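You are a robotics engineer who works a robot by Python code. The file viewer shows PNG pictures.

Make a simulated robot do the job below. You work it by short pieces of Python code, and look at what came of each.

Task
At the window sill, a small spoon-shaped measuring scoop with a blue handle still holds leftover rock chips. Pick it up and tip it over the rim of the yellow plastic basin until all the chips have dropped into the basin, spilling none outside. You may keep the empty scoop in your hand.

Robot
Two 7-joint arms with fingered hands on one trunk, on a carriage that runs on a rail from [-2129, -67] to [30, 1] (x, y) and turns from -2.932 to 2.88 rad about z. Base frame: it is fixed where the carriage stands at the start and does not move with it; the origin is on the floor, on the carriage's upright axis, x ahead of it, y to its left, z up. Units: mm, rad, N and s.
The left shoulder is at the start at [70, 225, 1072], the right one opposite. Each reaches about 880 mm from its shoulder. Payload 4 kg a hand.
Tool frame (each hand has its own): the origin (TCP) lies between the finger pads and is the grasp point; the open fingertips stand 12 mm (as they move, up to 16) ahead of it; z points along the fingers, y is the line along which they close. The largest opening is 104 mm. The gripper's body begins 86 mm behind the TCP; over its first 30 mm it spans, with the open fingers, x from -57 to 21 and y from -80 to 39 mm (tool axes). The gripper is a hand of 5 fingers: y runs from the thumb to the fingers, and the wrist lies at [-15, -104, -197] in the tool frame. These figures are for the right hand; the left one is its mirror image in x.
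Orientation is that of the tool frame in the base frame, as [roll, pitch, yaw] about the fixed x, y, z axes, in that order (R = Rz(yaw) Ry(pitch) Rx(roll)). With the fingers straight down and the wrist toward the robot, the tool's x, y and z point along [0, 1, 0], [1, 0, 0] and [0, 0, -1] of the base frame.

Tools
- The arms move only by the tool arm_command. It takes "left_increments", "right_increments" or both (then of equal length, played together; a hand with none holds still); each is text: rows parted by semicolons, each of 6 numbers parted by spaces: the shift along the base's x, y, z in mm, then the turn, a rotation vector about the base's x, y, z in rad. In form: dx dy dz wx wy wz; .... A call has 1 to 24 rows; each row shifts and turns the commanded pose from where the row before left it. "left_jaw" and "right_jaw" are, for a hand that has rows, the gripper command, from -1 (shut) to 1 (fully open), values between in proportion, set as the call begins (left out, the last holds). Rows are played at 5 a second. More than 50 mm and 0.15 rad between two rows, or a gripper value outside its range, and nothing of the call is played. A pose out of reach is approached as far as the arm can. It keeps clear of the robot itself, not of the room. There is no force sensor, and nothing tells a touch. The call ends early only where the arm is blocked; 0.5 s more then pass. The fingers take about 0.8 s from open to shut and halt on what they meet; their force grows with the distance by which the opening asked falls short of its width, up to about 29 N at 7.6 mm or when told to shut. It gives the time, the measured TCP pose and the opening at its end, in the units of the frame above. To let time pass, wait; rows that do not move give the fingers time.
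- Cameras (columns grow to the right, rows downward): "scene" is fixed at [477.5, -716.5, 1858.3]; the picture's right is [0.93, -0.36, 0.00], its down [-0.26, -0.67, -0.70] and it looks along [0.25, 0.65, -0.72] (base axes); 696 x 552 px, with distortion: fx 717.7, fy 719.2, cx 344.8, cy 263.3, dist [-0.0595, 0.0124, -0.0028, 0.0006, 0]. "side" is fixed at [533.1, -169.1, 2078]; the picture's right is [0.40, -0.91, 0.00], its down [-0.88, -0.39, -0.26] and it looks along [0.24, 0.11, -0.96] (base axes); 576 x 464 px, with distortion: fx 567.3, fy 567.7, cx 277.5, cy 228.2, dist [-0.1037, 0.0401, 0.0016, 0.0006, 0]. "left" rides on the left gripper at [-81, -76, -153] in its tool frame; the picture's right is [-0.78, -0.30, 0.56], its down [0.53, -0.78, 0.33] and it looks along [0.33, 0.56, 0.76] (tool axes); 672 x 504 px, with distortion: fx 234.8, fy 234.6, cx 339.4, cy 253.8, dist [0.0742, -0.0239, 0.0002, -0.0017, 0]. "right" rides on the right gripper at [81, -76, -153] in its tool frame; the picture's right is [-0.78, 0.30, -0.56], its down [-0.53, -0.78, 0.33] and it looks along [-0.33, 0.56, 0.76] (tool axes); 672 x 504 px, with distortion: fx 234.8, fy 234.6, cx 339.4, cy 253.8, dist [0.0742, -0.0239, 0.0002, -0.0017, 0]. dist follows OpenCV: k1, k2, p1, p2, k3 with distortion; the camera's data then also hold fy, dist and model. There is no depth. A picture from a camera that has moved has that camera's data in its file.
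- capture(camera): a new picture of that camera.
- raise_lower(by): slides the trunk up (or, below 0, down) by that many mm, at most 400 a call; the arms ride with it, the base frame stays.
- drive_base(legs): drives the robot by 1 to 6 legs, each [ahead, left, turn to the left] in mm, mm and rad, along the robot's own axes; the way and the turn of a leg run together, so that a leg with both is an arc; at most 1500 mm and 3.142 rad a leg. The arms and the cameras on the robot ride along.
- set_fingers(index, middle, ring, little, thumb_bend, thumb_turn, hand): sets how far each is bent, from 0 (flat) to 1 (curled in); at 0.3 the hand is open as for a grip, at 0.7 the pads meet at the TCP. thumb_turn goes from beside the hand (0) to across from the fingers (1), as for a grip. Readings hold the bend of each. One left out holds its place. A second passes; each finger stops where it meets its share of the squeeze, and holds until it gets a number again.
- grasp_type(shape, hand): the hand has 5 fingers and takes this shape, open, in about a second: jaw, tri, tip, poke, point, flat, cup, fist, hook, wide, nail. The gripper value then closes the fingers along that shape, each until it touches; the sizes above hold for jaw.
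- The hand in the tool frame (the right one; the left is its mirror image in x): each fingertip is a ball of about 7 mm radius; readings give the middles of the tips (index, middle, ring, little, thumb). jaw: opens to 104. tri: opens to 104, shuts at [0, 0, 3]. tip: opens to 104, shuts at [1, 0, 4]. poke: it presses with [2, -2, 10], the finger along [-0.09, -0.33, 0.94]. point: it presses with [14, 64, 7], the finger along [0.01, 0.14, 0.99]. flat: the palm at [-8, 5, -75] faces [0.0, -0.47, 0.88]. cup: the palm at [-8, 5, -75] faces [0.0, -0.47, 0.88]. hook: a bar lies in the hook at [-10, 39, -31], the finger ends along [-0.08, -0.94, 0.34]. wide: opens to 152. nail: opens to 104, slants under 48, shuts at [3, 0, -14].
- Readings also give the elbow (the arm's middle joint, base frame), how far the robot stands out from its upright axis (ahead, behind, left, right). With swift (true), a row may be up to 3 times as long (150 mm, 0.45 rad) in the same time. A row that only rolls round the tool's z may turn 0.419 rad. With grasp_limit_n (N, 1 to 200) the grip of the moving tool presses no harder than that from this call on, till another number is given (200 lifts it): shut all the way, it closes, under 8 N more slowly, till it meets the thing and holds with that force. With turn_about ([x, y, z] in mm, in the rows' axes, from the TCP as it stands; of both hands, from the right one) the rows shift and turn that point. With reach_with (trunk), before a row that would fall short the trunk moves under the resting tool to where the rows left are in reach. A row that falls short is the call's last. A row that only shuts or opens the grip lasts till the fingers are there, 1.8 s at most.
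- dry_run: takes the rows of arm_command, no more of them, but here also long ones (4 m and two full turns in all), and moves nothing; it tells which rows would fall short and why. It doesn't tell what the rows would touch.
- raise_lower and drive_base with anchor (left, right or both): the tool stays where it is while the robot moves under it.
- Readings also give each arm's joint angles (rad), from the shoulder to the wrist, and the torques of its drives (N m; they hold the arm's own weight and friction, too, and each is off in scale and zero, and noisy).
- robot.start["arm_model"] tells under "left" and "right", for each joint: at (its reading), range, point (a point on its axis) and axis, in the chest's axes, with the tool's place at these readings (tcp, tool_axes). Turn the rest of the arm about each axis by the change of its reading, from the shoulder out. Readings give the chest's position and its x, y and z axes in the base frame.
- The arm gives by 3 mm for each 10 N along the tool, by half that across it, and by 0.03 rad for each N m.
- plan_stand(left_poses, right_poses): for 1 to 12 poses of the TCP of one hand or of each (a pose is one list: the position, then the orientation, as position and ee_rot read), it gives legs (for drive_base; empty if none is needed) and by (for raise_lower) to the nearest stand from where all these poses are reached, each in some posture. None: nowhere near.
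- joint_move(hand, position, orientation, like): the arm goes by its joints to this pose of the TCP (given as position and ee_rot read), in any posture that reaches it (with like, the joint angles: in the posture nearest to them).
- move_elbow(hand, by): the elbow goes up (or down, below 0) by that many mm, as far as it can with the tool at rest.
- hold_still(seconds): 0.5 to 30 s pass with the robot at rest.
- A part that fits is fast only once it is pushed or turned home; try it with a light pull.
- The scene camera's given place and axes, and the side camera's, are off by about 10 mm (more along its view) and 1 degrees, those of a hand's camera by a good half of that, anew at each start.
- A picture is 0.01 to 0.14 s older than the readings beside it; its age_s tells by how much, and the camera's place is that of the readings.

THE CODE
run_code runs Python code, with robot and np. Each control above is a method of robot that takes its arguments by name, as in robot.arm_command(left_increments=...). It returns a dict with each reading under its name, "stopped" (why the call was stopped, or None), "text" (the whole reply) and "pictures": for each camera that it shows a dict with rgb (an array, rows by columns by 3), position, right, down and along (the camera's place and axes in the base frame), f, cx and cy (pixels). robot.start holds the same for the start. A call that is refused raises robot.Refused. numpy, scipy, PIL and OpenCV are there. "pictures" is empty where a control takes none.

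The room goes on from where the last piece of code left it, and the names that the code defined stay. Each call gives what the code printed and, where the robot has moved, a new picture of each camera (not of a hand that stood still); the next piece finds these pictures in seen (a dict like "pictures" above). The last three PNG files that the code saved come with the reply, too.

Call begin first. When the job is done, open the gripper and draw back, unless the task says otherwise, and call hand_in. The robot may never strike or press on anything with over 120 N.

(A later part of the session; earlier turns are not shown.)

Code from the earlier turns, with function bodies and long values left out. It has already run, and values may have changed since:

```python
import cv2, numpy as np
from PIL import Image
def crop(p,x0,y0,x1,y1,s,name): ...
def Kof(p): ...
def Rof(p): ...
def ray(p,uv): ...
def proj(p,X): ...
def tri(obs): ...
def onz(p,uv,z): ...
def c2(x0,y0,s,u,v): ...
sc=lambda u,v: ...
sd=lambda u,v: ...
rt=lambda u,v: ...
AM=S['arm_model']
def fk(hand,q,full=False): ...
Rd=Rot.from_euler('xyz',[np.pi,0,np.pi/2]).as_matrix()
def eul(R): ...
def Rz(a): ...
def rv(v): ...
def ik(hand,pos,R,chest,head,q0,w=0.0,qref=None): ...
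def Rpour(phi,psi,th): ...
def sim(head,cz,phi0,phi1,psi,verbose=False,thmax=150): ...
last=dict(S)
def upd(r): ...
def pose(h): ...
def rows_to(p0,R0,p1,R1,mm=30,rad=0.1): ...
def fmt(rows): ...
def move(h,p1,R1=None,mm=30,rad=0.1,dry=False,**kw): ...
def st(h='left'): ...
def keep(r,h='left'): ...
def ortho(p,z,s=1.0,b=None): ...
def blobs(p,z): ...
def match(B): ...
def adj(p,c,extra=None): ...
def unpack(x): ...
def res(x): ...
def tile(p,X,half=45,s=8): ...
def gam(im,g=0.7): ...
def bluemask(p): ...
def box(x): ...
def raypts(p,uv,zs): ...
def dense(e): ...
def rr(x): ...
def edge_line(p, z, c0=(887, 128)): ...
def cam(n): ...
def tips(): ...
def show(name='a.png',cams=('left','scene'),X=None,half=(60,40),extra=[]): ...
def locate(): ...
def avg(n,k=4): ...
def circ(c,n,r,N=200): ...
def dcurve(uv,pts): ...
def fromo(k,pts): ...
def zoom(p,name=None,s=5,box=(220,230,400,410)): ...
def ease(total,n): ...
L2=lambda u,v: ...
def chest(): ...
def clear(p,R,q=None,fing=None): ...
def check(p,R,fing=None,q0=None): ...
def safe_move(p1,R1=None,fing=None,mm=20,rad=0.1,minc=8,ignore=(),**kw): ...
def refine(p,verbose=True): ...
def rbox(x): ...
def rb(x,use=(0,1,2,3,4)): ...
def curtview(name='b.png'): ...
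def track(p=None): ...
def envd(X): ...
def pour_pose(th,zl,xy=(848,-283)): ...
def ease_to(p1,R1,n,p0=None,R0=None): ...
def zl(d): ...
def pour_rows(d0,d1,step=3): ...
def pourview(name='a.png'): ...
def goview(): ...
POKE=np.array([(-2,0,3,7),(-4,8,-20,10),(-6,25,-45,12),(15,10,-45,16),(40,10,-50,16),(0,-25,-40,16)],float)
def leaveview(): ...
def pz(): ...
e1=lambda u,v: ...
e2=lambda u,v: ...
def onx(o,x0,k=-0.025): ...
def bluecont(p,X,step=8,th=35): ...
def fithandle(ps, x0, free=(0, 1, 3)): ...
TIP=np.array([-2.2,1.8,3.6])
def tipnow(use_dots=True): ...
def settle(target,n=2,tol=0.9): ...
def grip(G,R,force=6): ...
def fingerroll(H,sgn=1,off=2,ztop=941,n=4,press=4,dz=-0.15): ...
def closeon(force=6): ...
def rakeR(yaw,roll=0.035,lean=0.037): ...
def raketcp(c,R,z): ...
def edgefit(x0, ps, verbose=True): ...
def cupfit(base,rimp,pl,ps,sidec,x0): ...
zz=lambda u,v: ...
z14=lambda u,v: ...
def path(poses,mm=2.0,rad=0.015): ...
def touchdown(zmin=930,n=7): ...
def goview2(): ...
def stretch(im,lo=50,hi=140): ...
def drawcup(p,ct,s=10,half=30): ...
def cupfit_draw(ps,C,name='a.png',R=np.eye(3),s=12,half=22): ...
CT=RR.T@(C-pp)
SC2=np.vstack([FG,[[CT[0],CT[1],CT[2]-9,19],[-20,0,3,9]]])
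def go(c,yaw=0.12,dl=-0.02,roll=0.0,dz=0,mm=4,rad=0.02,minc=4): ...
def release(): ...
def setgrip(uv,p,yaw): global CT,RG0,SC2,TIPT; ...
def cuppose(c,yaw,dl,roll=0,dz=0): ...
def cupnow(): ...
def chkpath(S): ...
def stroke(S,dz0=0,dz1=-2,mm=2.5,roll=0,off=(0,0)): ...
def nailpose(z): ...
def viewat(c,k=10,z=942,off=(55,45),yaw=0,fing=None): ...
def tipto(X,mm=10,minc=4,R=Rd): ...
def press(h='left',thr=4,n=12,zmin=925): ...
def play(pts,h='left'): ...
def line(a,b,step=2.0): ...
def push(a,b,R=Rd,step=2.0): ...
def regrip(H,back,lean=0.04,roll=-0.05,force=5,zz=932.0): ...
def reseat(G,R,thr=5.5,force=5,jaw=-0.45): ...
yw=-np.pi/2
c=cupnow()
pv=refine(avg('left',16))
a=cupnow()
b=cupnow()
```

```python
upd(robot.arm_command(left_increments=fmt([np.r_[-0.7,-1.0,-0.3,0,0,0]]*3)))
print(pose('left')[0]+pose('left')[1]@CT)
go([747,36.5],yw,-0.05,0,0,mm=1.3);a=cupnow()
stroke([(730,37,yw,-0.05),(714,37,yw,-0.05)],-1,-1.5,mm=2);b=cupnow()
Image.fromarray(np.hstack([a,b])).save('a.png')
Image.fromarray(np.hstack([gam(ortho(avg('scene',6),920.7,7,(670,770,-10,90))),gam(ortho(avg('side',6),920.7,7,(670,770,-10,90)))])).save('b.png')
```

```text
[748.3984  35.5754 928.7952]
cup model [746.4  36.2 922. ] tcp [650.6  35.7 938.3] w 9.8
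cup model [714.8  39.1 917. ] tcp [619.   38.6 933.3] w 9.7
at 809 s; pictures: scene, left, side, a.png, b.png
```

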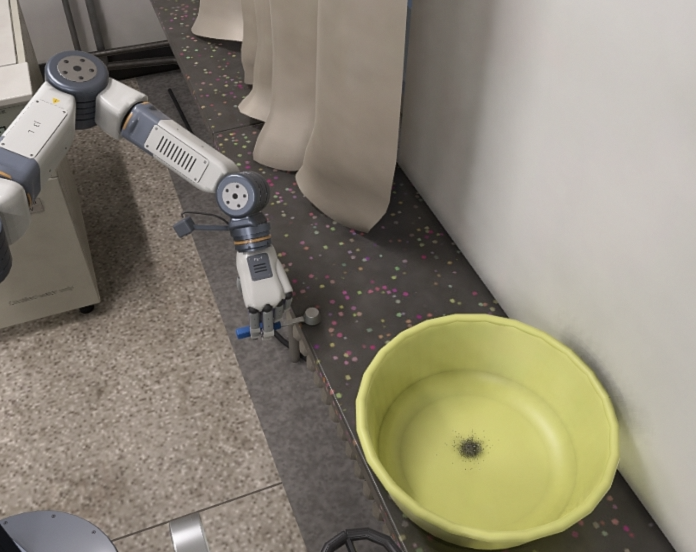

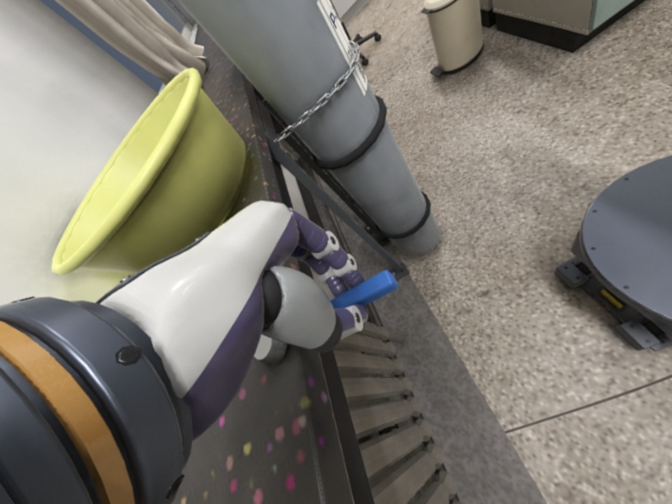

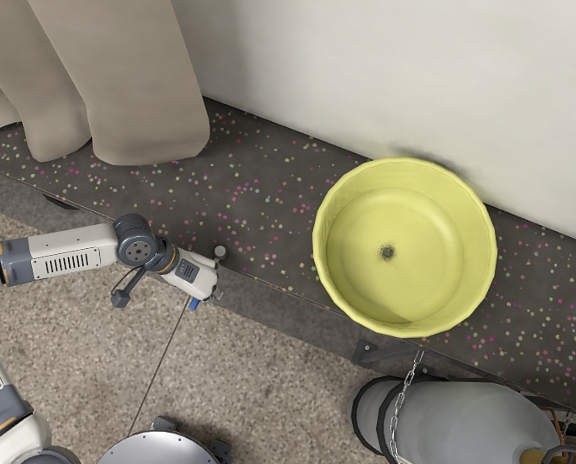

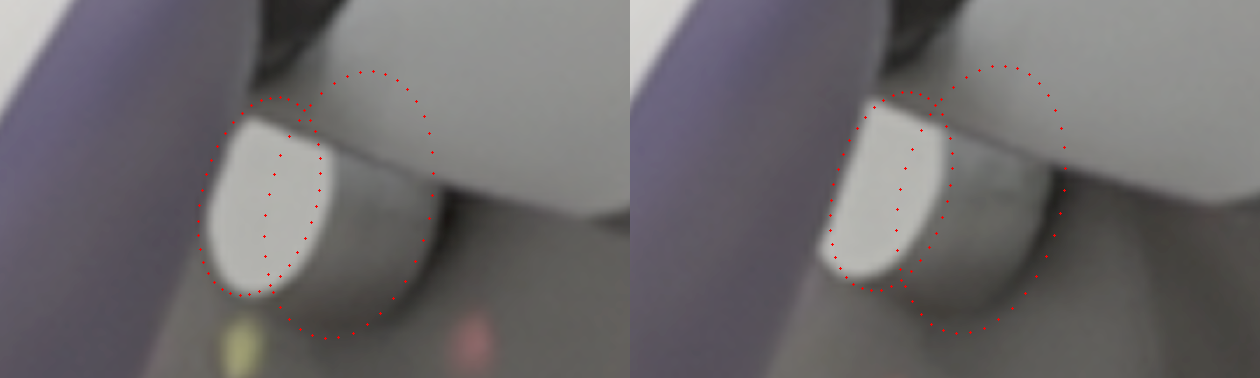

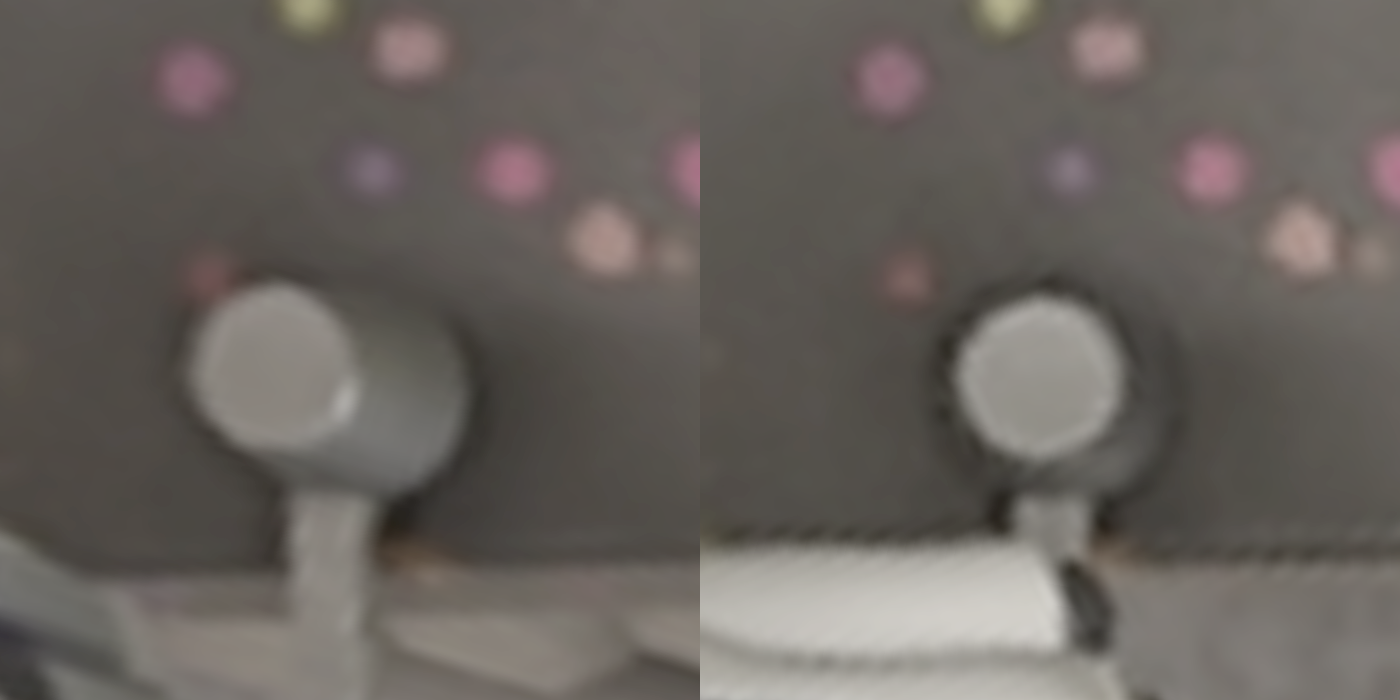

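```python
rows=[np.r_[-2.2,0,0.1,0,0,0]]*5+[np.r_[0,0,2.5,0,0,0],np.r_[0,0,5,0,0,0],np.r_[0,0,7,0,0,0],np.r_[8,0,4,0,0,0]]+[np.r_[18,1,0,0,0,0],np.r_[28,3,0,0,0,0],np.r_[32,5,0,0,0,0],np.r_[32,5,0,0,0,0],np.r_[28,4,0,0,0,0],np.r_[16,2,0,0,0,0]]
upd(robot.arm_command(left_increments=fmt(rows)));print(last['left_position'],last['left_grip_width'])
go([830,110],-0.5,0,0,10,mm=10,rad=0.1)
go([815,140],0.1,0,0,7,mm=10,rad=0.1)
go([815,140],0.1,0,0,0.5,mm=2);print(last['left_position'],last['left_grip_width'])
release()
upd(robot.grasp_type(shape='poke',hand='left'))
pv=viewat([708,39],off=(60,20),z=948)
BE=(670,770,-10,90)
Image.fromarray(stretch(ortho(pv,920.7,9,BE),20,130)).save('a.png')
```

```text
STOPPED stopped in row 15 (left hand): the arm was blocked; the commanded pose is now the measured one
[736.9, 54.6, 950.3] 12.1
[823.4, 44.7, 932.8] 9.4
refine 60 0.14 [ 0.0571  0.6156  1.1375  0.0004  0.0001 -0.0001]
at 826 s; pictures: scene, left, side, a.png
```

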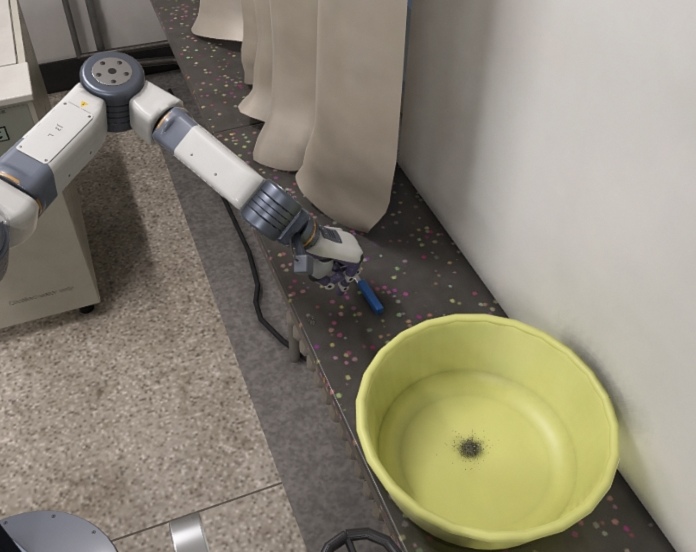

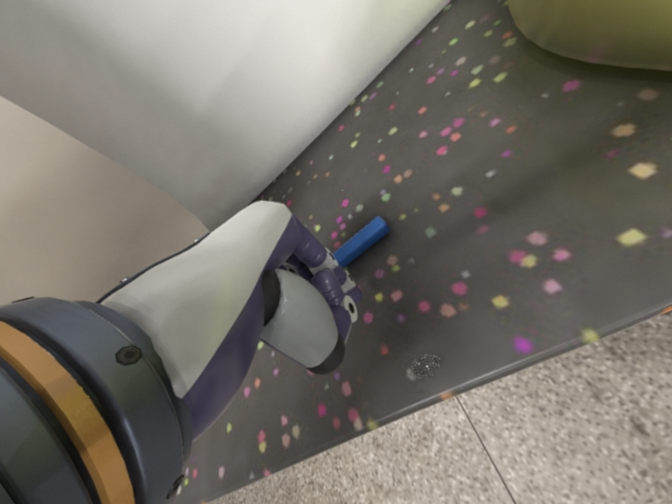

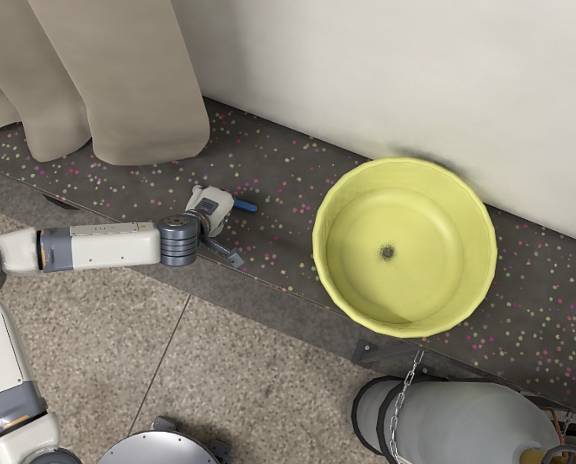

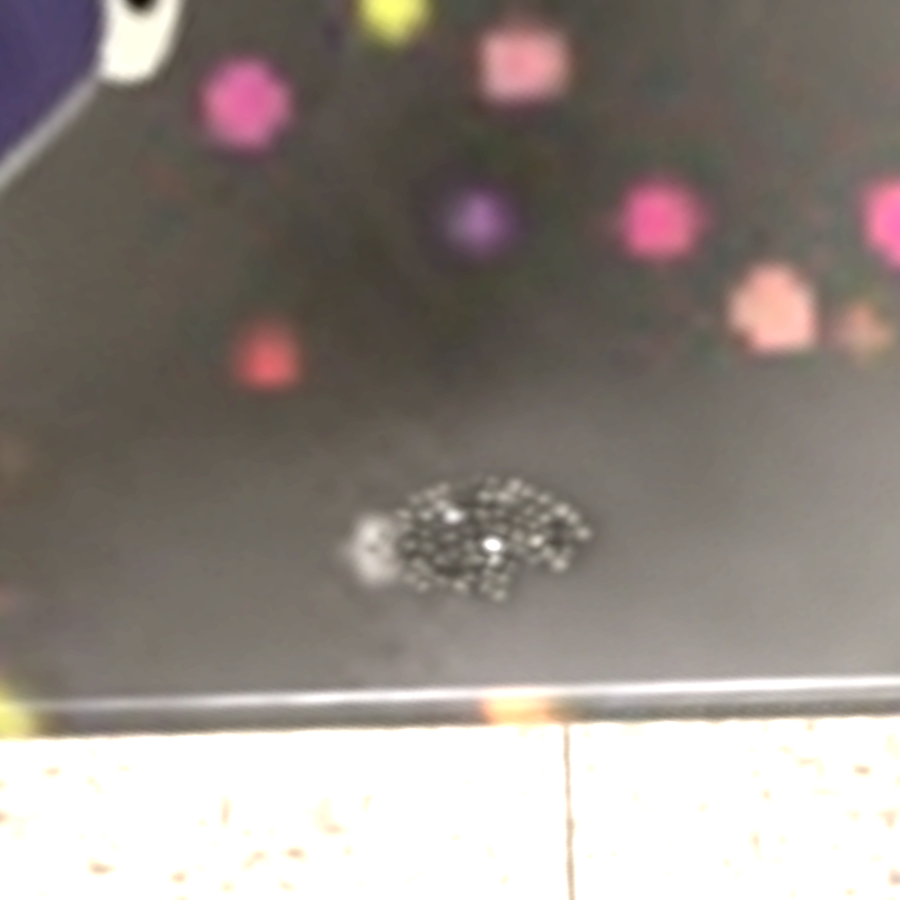

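```python
R=cuppose([0,0],yw,-0.05)[1]
qb=np.array([1.4,1.86,-1.69,1.57,2.27,-0.92,-1.24])
for P_ in ([737,54.6,950],[754,56.6,952],[770,58.6,952]):
    q,e,cl=check(np.array(P_,float),R,SC2,qb);ch,hd=chest();pts=fk('left',q,True)[2]@Rz(hd).T+ch
    print(P_,e,cl,q.round(2),pts[3].round(0),pts[5].round(0))
print(np.array(AM['left']['range']).round(2))
s0=robot.start['pictures']
A=s0['side']['rgb'];B=avg('side',3)['rgb']
Image.fromarray(np.hstack([cv2.resize(A[0:260,0:300],None,fx=3,fy=3),cv2.resize(B[0:260,0:300],None,fx=3,fy=3)])).save('a.png')
A=s0['scene']['rgb'];B=avg('scene',3)['rgb']
Image.fromarray(np.hstack([cv2.resize(A[0:300,170:470],None,fx=3,fy=3),cv2.resize(B[0:300,170:470],None,fx=3,fy=3)])).save('b.png')
```

```text
[737, 54.6, 950] 0.0 {'sill': 3.0, 'wall': 173.0, 'curt': 37.0, 'basin': 145.0, 'cyl': 449.0, 'reg': 563.0} [ 1.41  1.82 -1.63  1.47  2.29 -1.08 -1.21] [ 486.  322. 1207.] [ 759.  165. 1143.]
[754, 56.6, 952] 0.0 {'sill': 5.0, 'wall': 156.0, 'curt': 21.0, 'basin': 144.0, 'cyl': 456.0, 'reg': 571.0} [ 1.42  1.78 -1.63  1.38  2.3  -1.11 -1.23] [ 496.  313. 1204.] [ 776.  167. 1145.]
[770, 58.6, 952] 0.0 {'sill': 5.0, 'wall': 139.0, 'curt': 6.0, 'basin': 143.0, 'cyl': 463.0, 'reg': 580.0} [ 1.43  1.74 -1.63  1.3   2.31 -1.14 -1.27] [ 505.  302. 1202.] [ 792.  169. 1145.]
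[[-1.15  2.97]
 [-0.4   2.57]
 [-2.57  2.57]
 [ 0.03  2.51]
 [-2.86  2.86]
 [-2.01  2.01]
 [-3.    3.  ]]
at 826 s; pictures: a.png, b.png
```

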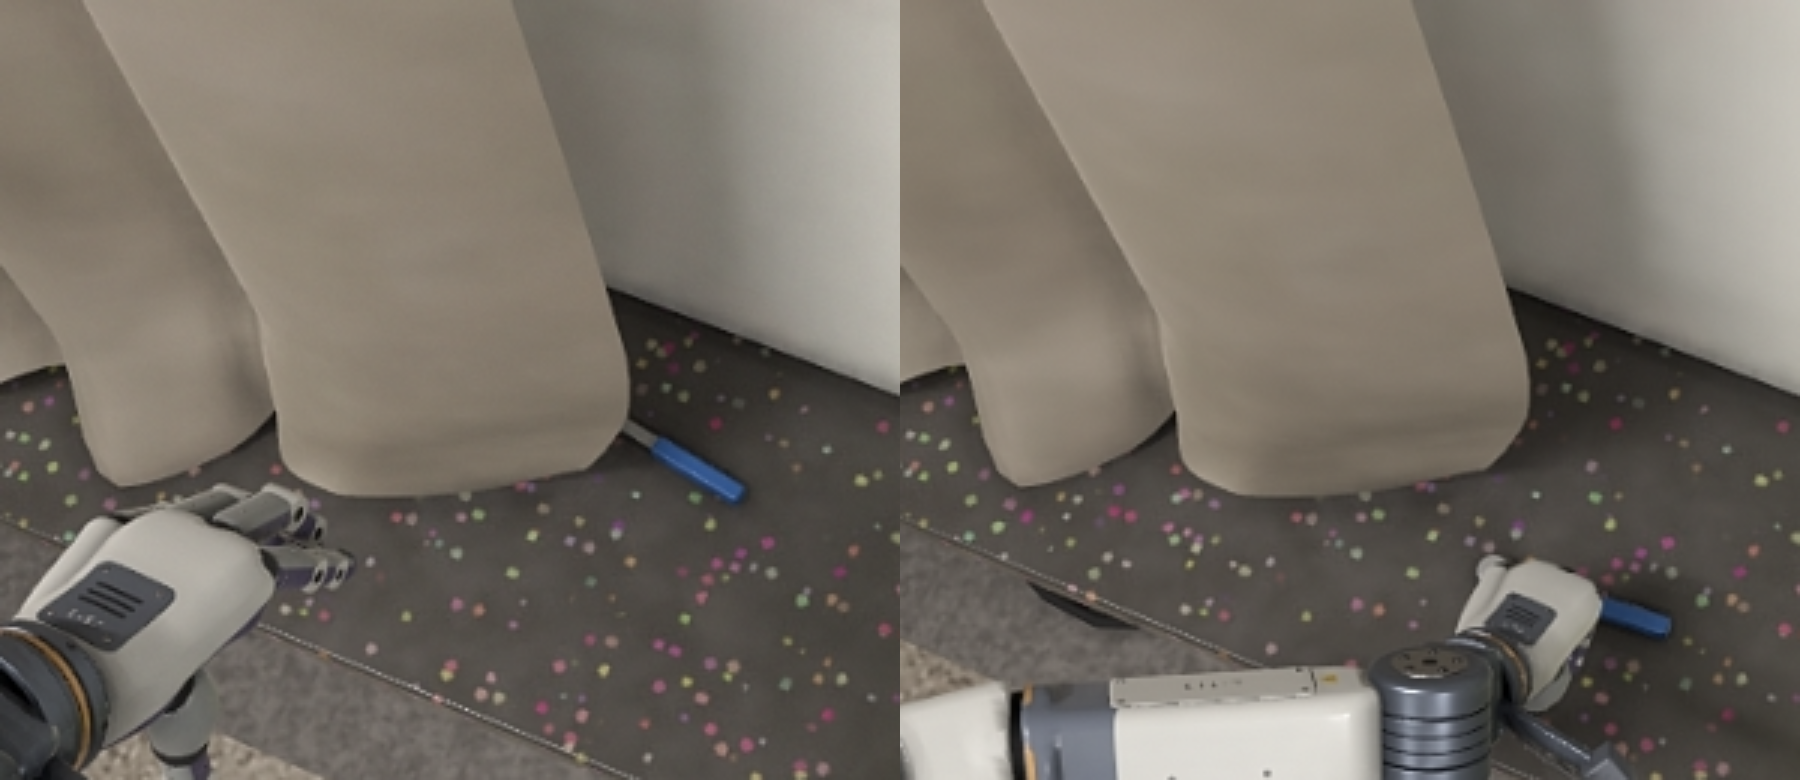

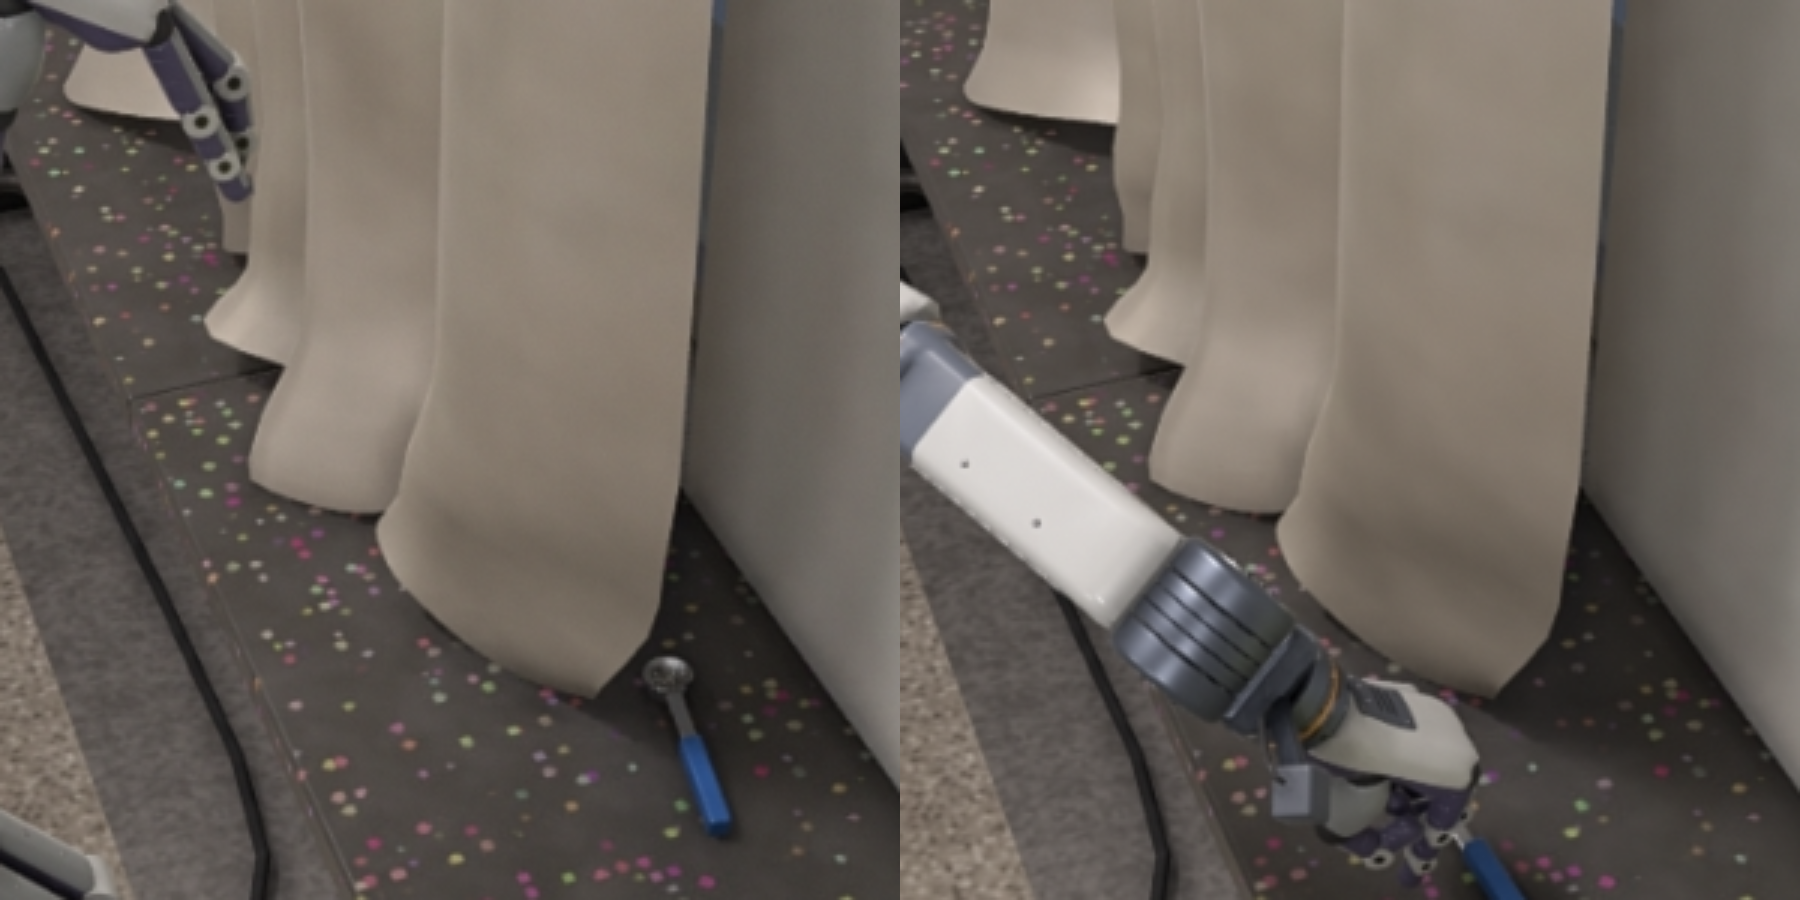

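```python
CUR=np.array([[887.,122],[848,155],[810,210],[770,320]])
safe_move([800,20,965],Rd,POKE,mm=15)
H=fithandle([refine(avg('left',4)),avg('scene',4)],[824,49,926.8,0.1,74.8,14.6,13.2,0,0,3.3])
print(last['left_fingertips'][0],TIP)
fingerroll(H,sgn=-1,off=0,ztop=941,n=4)
```

```text
refine 60 0.14 [-0.1481  0.4525  0.8971 -0.0005 -0.0012  0.    ]
handle [823.21   47.504 926.8     0.09   74.8    14.6    13.2     0.      0.      3.3  ] mad 0.33
[-1.9, 1.1, 3.2] [-2.2  1.8  3.6]
n 59 rms 0.25 tcp by dots [822.2366  16.5817 951.1323] reading [821.7  17.4 952. ] drot [-0.0012  0.0009  0.0002]
n 56 rms 0.17 tcp by dots [825.2728  18.5591 949.2091] reading [825.2  19.6 947.5] drot [-0.0017 -0.0005  0.0002]
[825.5718  17.796  942.0033] [-0.1 -0.1  0.   0.  -0.  -0.   0. ]
[825.7718  17.796  941.6033] [-0.8 -0.6 -0.6  0.2  0.2 -0.1  0. ]
[826.29    17.9842 942.0193] [-1.7 -1.4 -1.5  0.9  0.4 -0.2 -0. ]
[826.3898  17.9806 941.9216] [-1.7 -0.8 -2.1  0.8  0.5 -0.4 -0.1]
[826.7852  17.9773 941.9216] [-2.5 -1.3 -2.7  0.   0.4 -0.5 -0.1]
[825.8978  17.8712 942.1315] [-3.2 -1.3 -3.7  0.6  0.6 -0.5 -0.1]
[822.5136  16.6812 942.0325] [-4.6 -1.6 -4.9  0.6  0.8 -0.7 -0.1]
[818.9239  16.8736 942.3425] [-5.2 -2.4 -5.4  1.2  1.2 -0.9 -0.2]
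[814.6315  16.0803 942.1418] [-6.2 -3.  -6.4  2.   1.7 -1.  -0.2]
[811.1834  15.3953 933.6091] [-0.3  0.9  0.   0.3  0.1 -0.1 -0.1]
at 840 s; pictures: scene, left, side, a.png
```

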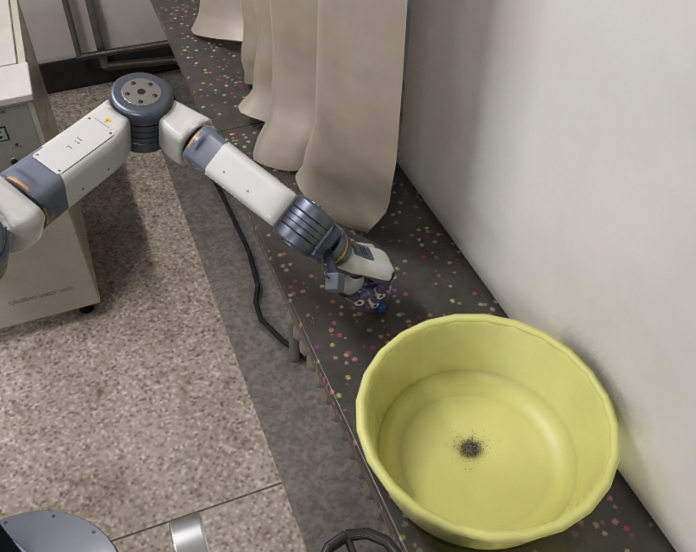

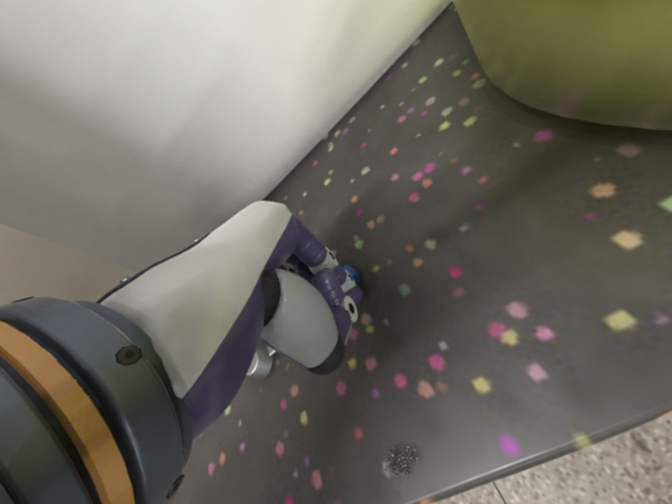

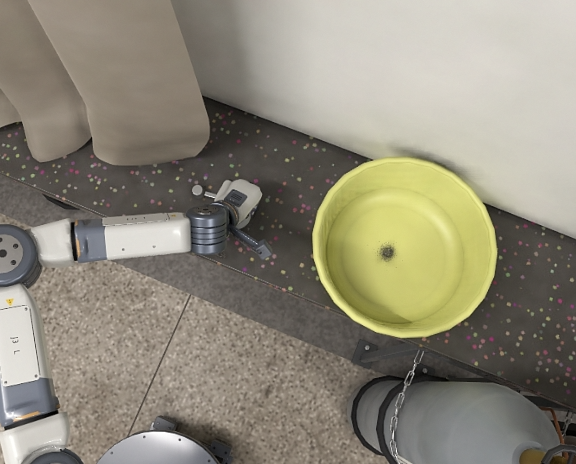

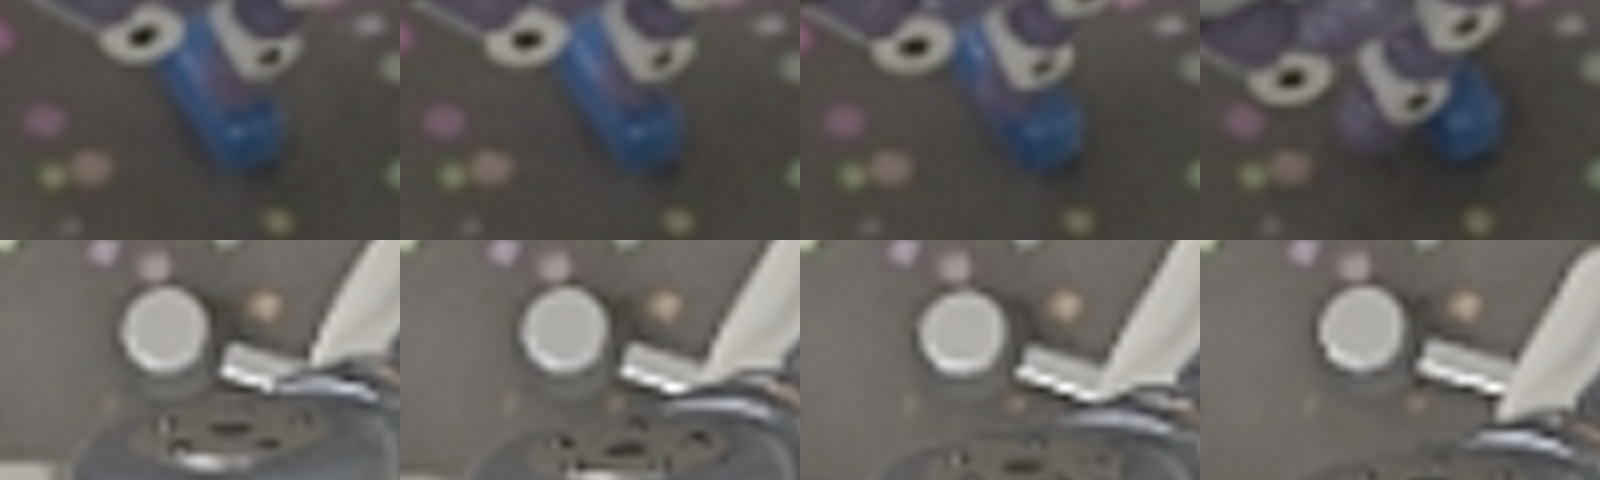

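```python
p0,R0=pose('left');move('left',p0+[-3,0,10],R0,mm=3);safe_move([800,20,965],Rd,POKE,mm=10)
H=fithandle([refine(avg('left',4)),avg('scene',4)],H)
fingerroll(H,sgn=1,off=2,ztop=941,n=4)
```

```text
refine 58 0.11 [ 0.0934  0.2284  0.9024 -0.001  -0.0001 -0.0005]
handle [826.789  48.505 926.8     0.129  74.8    14.6    13.2     0.      0.      3.3  ] mad 0.34
n 45 rms 0.38 tcp by dots [832.6457  19.8938 954.9587] reading [831.   19.3 953.4] drot [-0.      0.0004  0.0001]
n 60 rms 0.44 tcp by dots [829.4405  20.0221 946.683 ] reading [829.4  20.  946. ] drot [-0.0011  0.0012 -0.0006]
[834.0631  19.1055 940.3931] [-0.7  0.3 -0.5  0.  -0.1  0.1  0.1]
[833.4699  20.2979 940.8011] [-1.7  0.1 -1.8  0.6  0.2 -0.1  0. ]
[833.0802  20.2027 941.1029] [-2.3 -0.6 -2.8  0.4  0.3 -0.3 -0.1]
[833.3849  20.397  940.6087] [-3.4 -0.2 -3.6  0.2  0.3 -0.5 -0.1]
[832.3872  19.3987 942.1087] [-3.6 -1.2 -3.6  0.4  0.3 -0.4 -0. ]
[832.795   19.3948 942.0149] [-4.9 -1.5 -4.9  0.   0.6 -0.4 -0.1]
[837.5954  18.9019 940.2105] [-3.3 -1.4 -3.3  0.3  0.5 -0.3 -0. ]
[841.8671  18.9125 934.1906] [ 0.3  0.4 -0.3  0.2 -0.1  0.   0. ]
[845.9671  19.4125 933.9906] [ 0.5  0.2 -0.4  0.  -0.   0.1 -0. ]
[850.1671  19.8125 932.3906] [-0.2  0.6 -0.6  0.2 -0.1  0.1  0.1]
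at 855 s; pictures: scene, left, side, a.png
```

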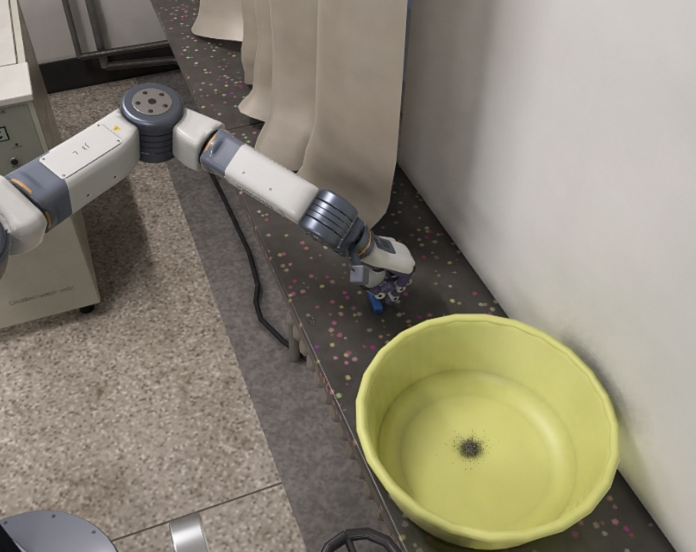

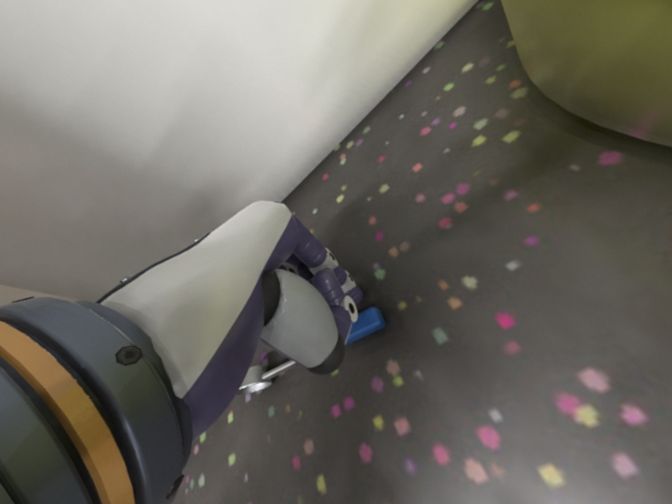

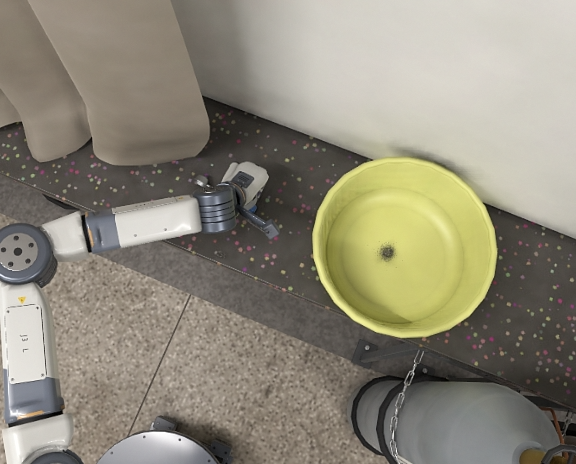

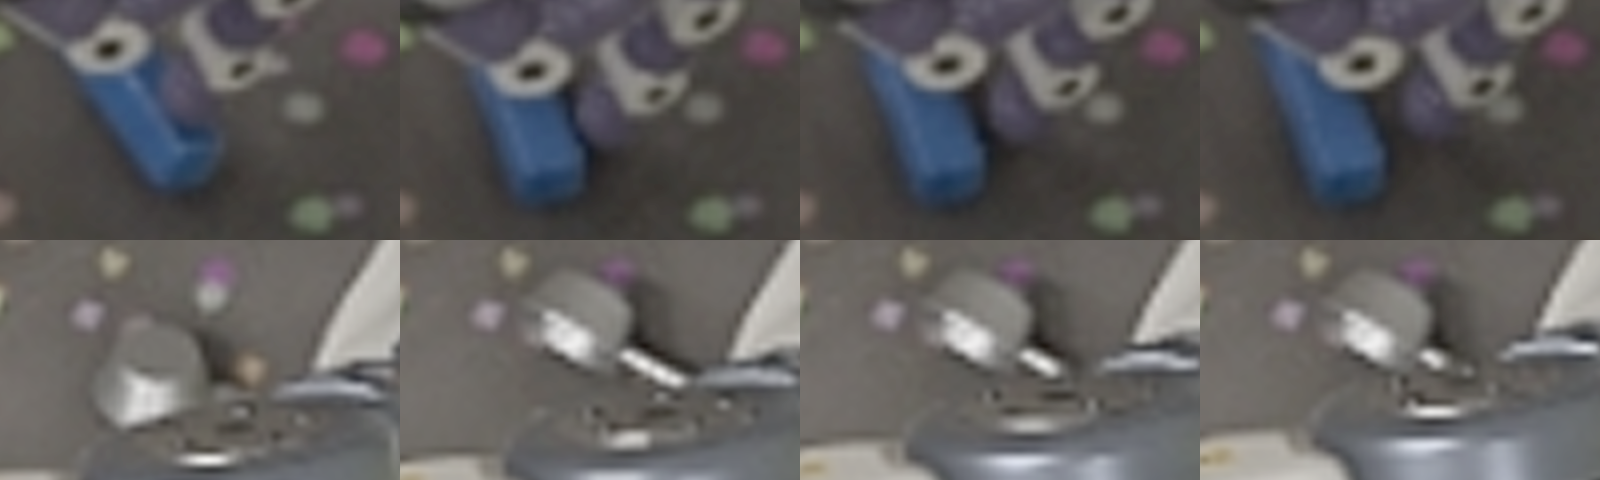

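```python
p0,R0=pose('left');move('left',p0+[2,0,15],R0,mm=3);safe_move([805,5,965],Rd,POKE,mm=10)
H2=np.array([826,48,929.5,0.0,74.8,13.2,14.6,0.07,0,3.3])
ps=[refine(avg('left',4)),avg('scene',4)]
H2=fithandle(ps,H2,free=(0,1,2,3,7))
Image.fromarray(np.hstack([gam(ortho(ps[0],930,5,(780,890,-10,180))),gam(ortho(avg('side',4),930,5,(780,890,-10,180)))])).save('b.png')
ax=Rz(H2[3])@[0,1,0]
fingerroll(H2,sgn=1,off=1,ztop=942,n=4)
```

```text
refine 55 0.15 [ 0.6432 -0.4686  1.8605 -0.0011  0.0006 -0.0011]
Traceback (most recent call last):
  File "code137", line 4, in <module>
    H2=fithandle(ps,H2,free=(0,1,2,3,7))
  File "code62", line 14, in fithandle
    x0=np.array(x0,float);Cs=[bluecont(p,x0[:3]) for p in ps];free=list(free)
                              ~~~~~~~~^^^^^^^^^^
  File "code62", line 10, in bluecont
    c=max(cs,key=lambda c:cv2.pointPolygonTest(c,(float(u[0]),float(u[1])),True))[:,0].astype(float)
      ~~~^^^^^^^^^^^^^^^^^^^^^^^^^^^^^^^^^^^^^^^^^^^^^^^^^^^^^^^^^^^^^^^^^^^^^^^^
ValueError: max() iterable argument is empty
at 858 s; pictures: scene, left, side
```

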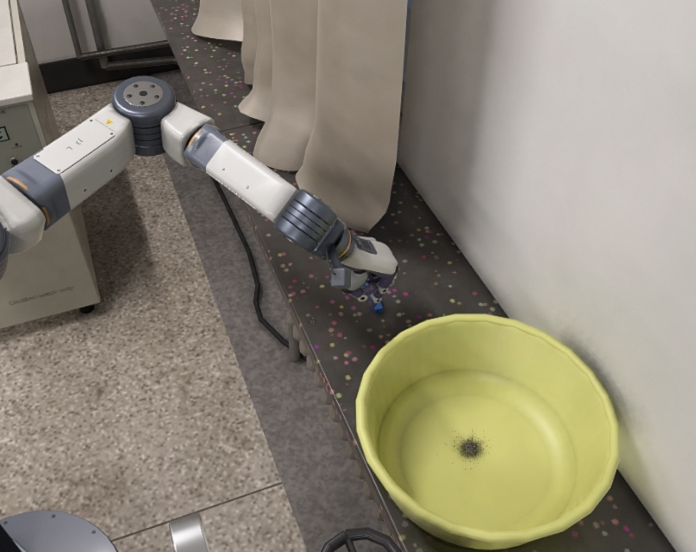

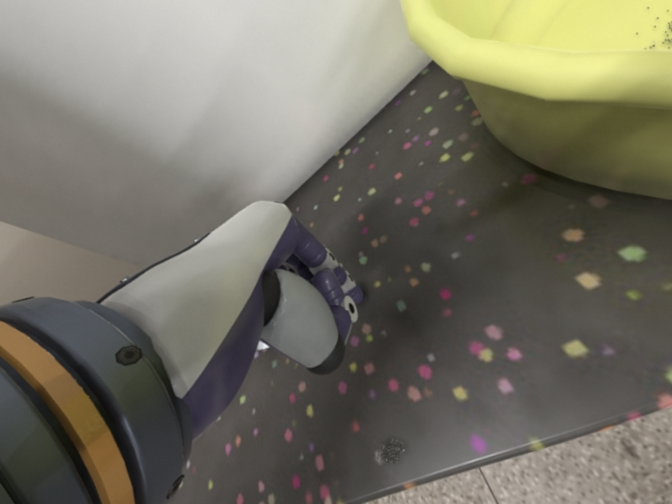

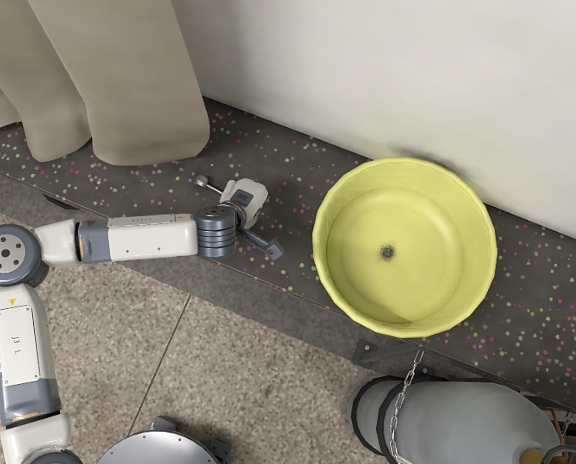

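```python
safe_move([885,20,970],Rd,POKE,mm=15)
ps=[refine(avg('left',4)),avg('scene',4)]
H2=fithandle(ps[:1],H2,free=(0,1,3));H2=fithandle(ps[:1],H2,free=(0,1,2,3,7))
Image.fromarray(np.hstack([gam(ortho(ps[0],930,5,(780,890,-10,180))),gam(ortho(ps[1],930,5,(780,890,-10,180)))])).save('b.png')
```

```text
refine 44 0.12 [-0.6091  1.3165 -1.1639 -0.0001 -0.0007  0.0013]
handle [827.614  48.185 929.5    -0.072  74.8    13.2    14.6     0.07    0.      3.3  ] mad 0.84
handle [826.133  41.495 945.12   -0.091  74.8    13.2    14.6    -0.142   0.      3.3  ] mad 0.18
at 860 s; pictures: scene, left, side, b.png
```

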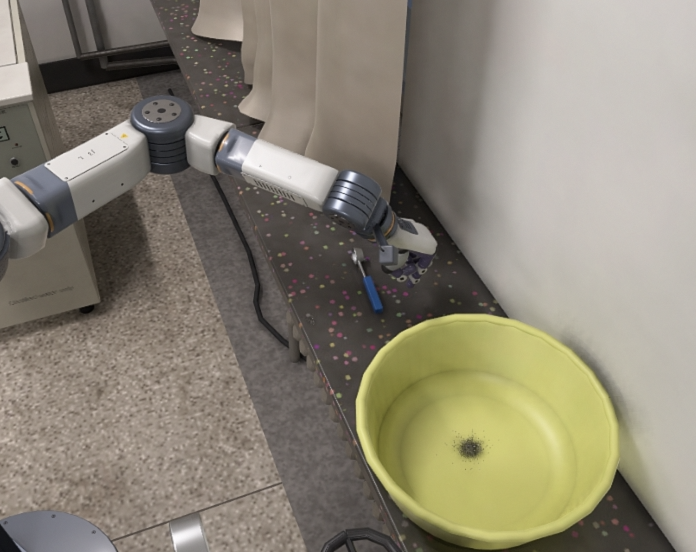

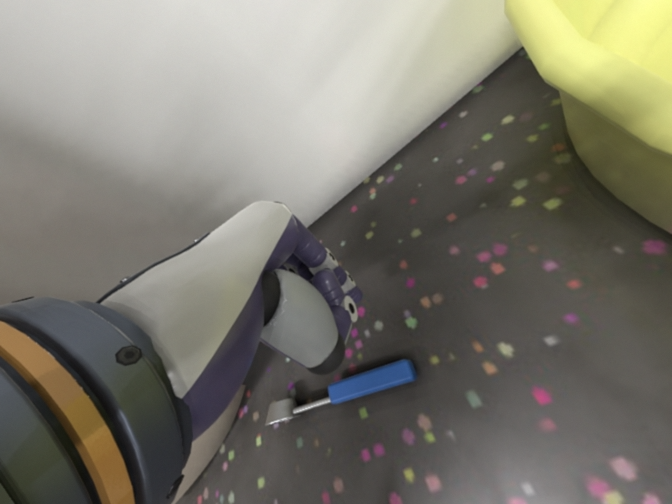

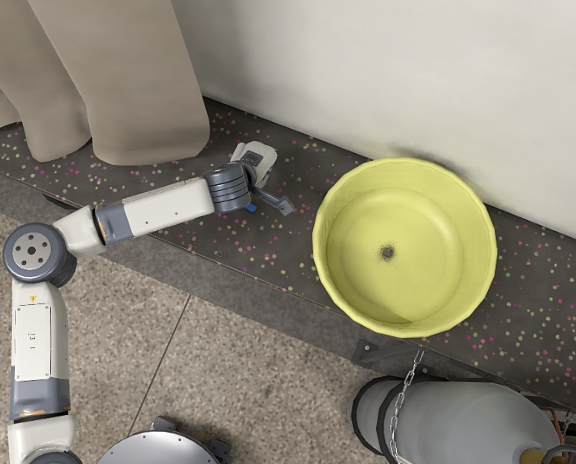

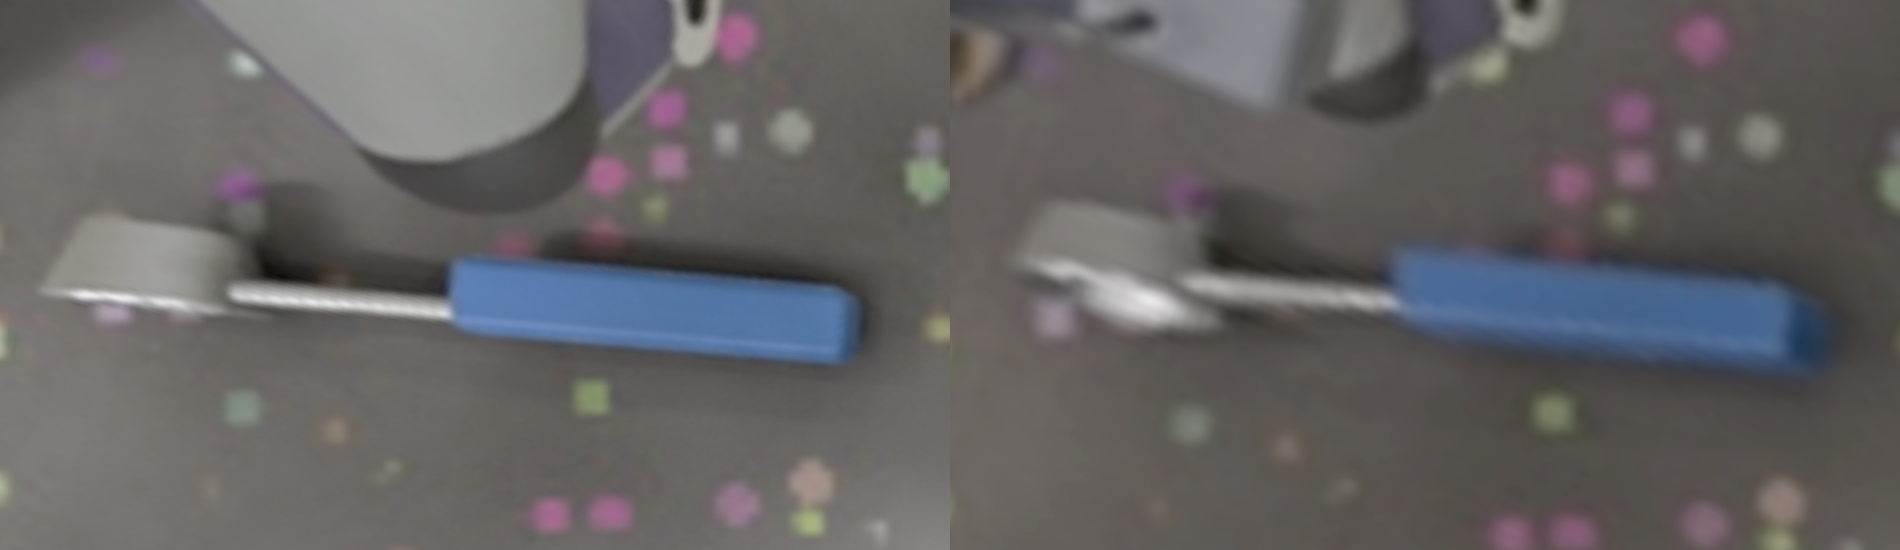

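```python
H2=np.array([827.6,48.2,929.5,-0.072,74.8,13.2,14.6,0.07,0,3.3])
fingerroll(H2,sgn=1,off=1.5,ztop=942,n=3)
p0,R0=pose('left');move('left',p0+[2,0,18],R0,mm=3);safe_move([885,20,970],Rd,POKE,mm=12)
ps=[refine(avg('left',4)),avg('scene',4)]
Image.fromarray(np.hstack([gam(ortho(ps[0],930,5,(780,890,-10,180))),gam(ortho(ps[1],930,5,(780,890,-10,180)))])).save('b.png')
```

```text
n 59 rms 0.25 tcp by dots [824.0772  17.9161 953.5788] reading [824.5  17.9 953.4] drot [-0.0017 -0.0009  0.0001]
n 57 rms 0.14 tcp by dots [826.089   20.2935 946.4798] reading [826.   19.7 946.7] drot [-0.0012  0.0016 -0.0008]
[827.9536  18.0808 945.6046] [ 0.3 -0.4  0.3 -0.3 -0.1 -0.  -0.1]
[828.8536  17.1808 943.5046] [ 0.1 -0.6  0.2 -0.5 -0.1  0.   0. ]
[828.1536  16.8808 943.0046] [ 0.2 -0.6  0.4 -0.4 -0.1 -0.   0. ]
[827.2536  18.0808 941.6046] [-0.  -0.5 -0.2 -0.4 -0.  -0.1 -0. ]
[828.5536  17.4808 940.4046] [-0.  -0.9 -0.3  0.2  0.2 -0.2 -0.1]
[827.3685  17.4764 940.4143] [-1.4 -0.6 -2.1 -0.2  0.2 -0.5 -0.1]
[827.6665  17.4783 940.4122] [-1.9 -1.5 -2.2 -0.8  0.2 -0.4 -0.2]
[827.3744  17.4779 940.4161] [-2.9 -1.1 -3.  -0.1  0.4 -0.7 -0.2]
[832.6744  17.5779 941.5161] [-3.3 -1.5 -3.6  0.1  0.4 -0.8 -0.1]
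[837.0898  16.1806 940.8216] [-3.1 -3.2 -3.6  1.1  1.  -0.7 -0.1]
[841.6631  16.9821 936.9082] [-1.5 -1.6 -1.7  0.2  0.5 -0.4 -0.1]
refine 43 0.37 [ 0.4262 -0.4313  0.567  -0.0006  0.0004 -0.0001]
at 876 s; pictures: scene, left, side, a.png, b.png
```

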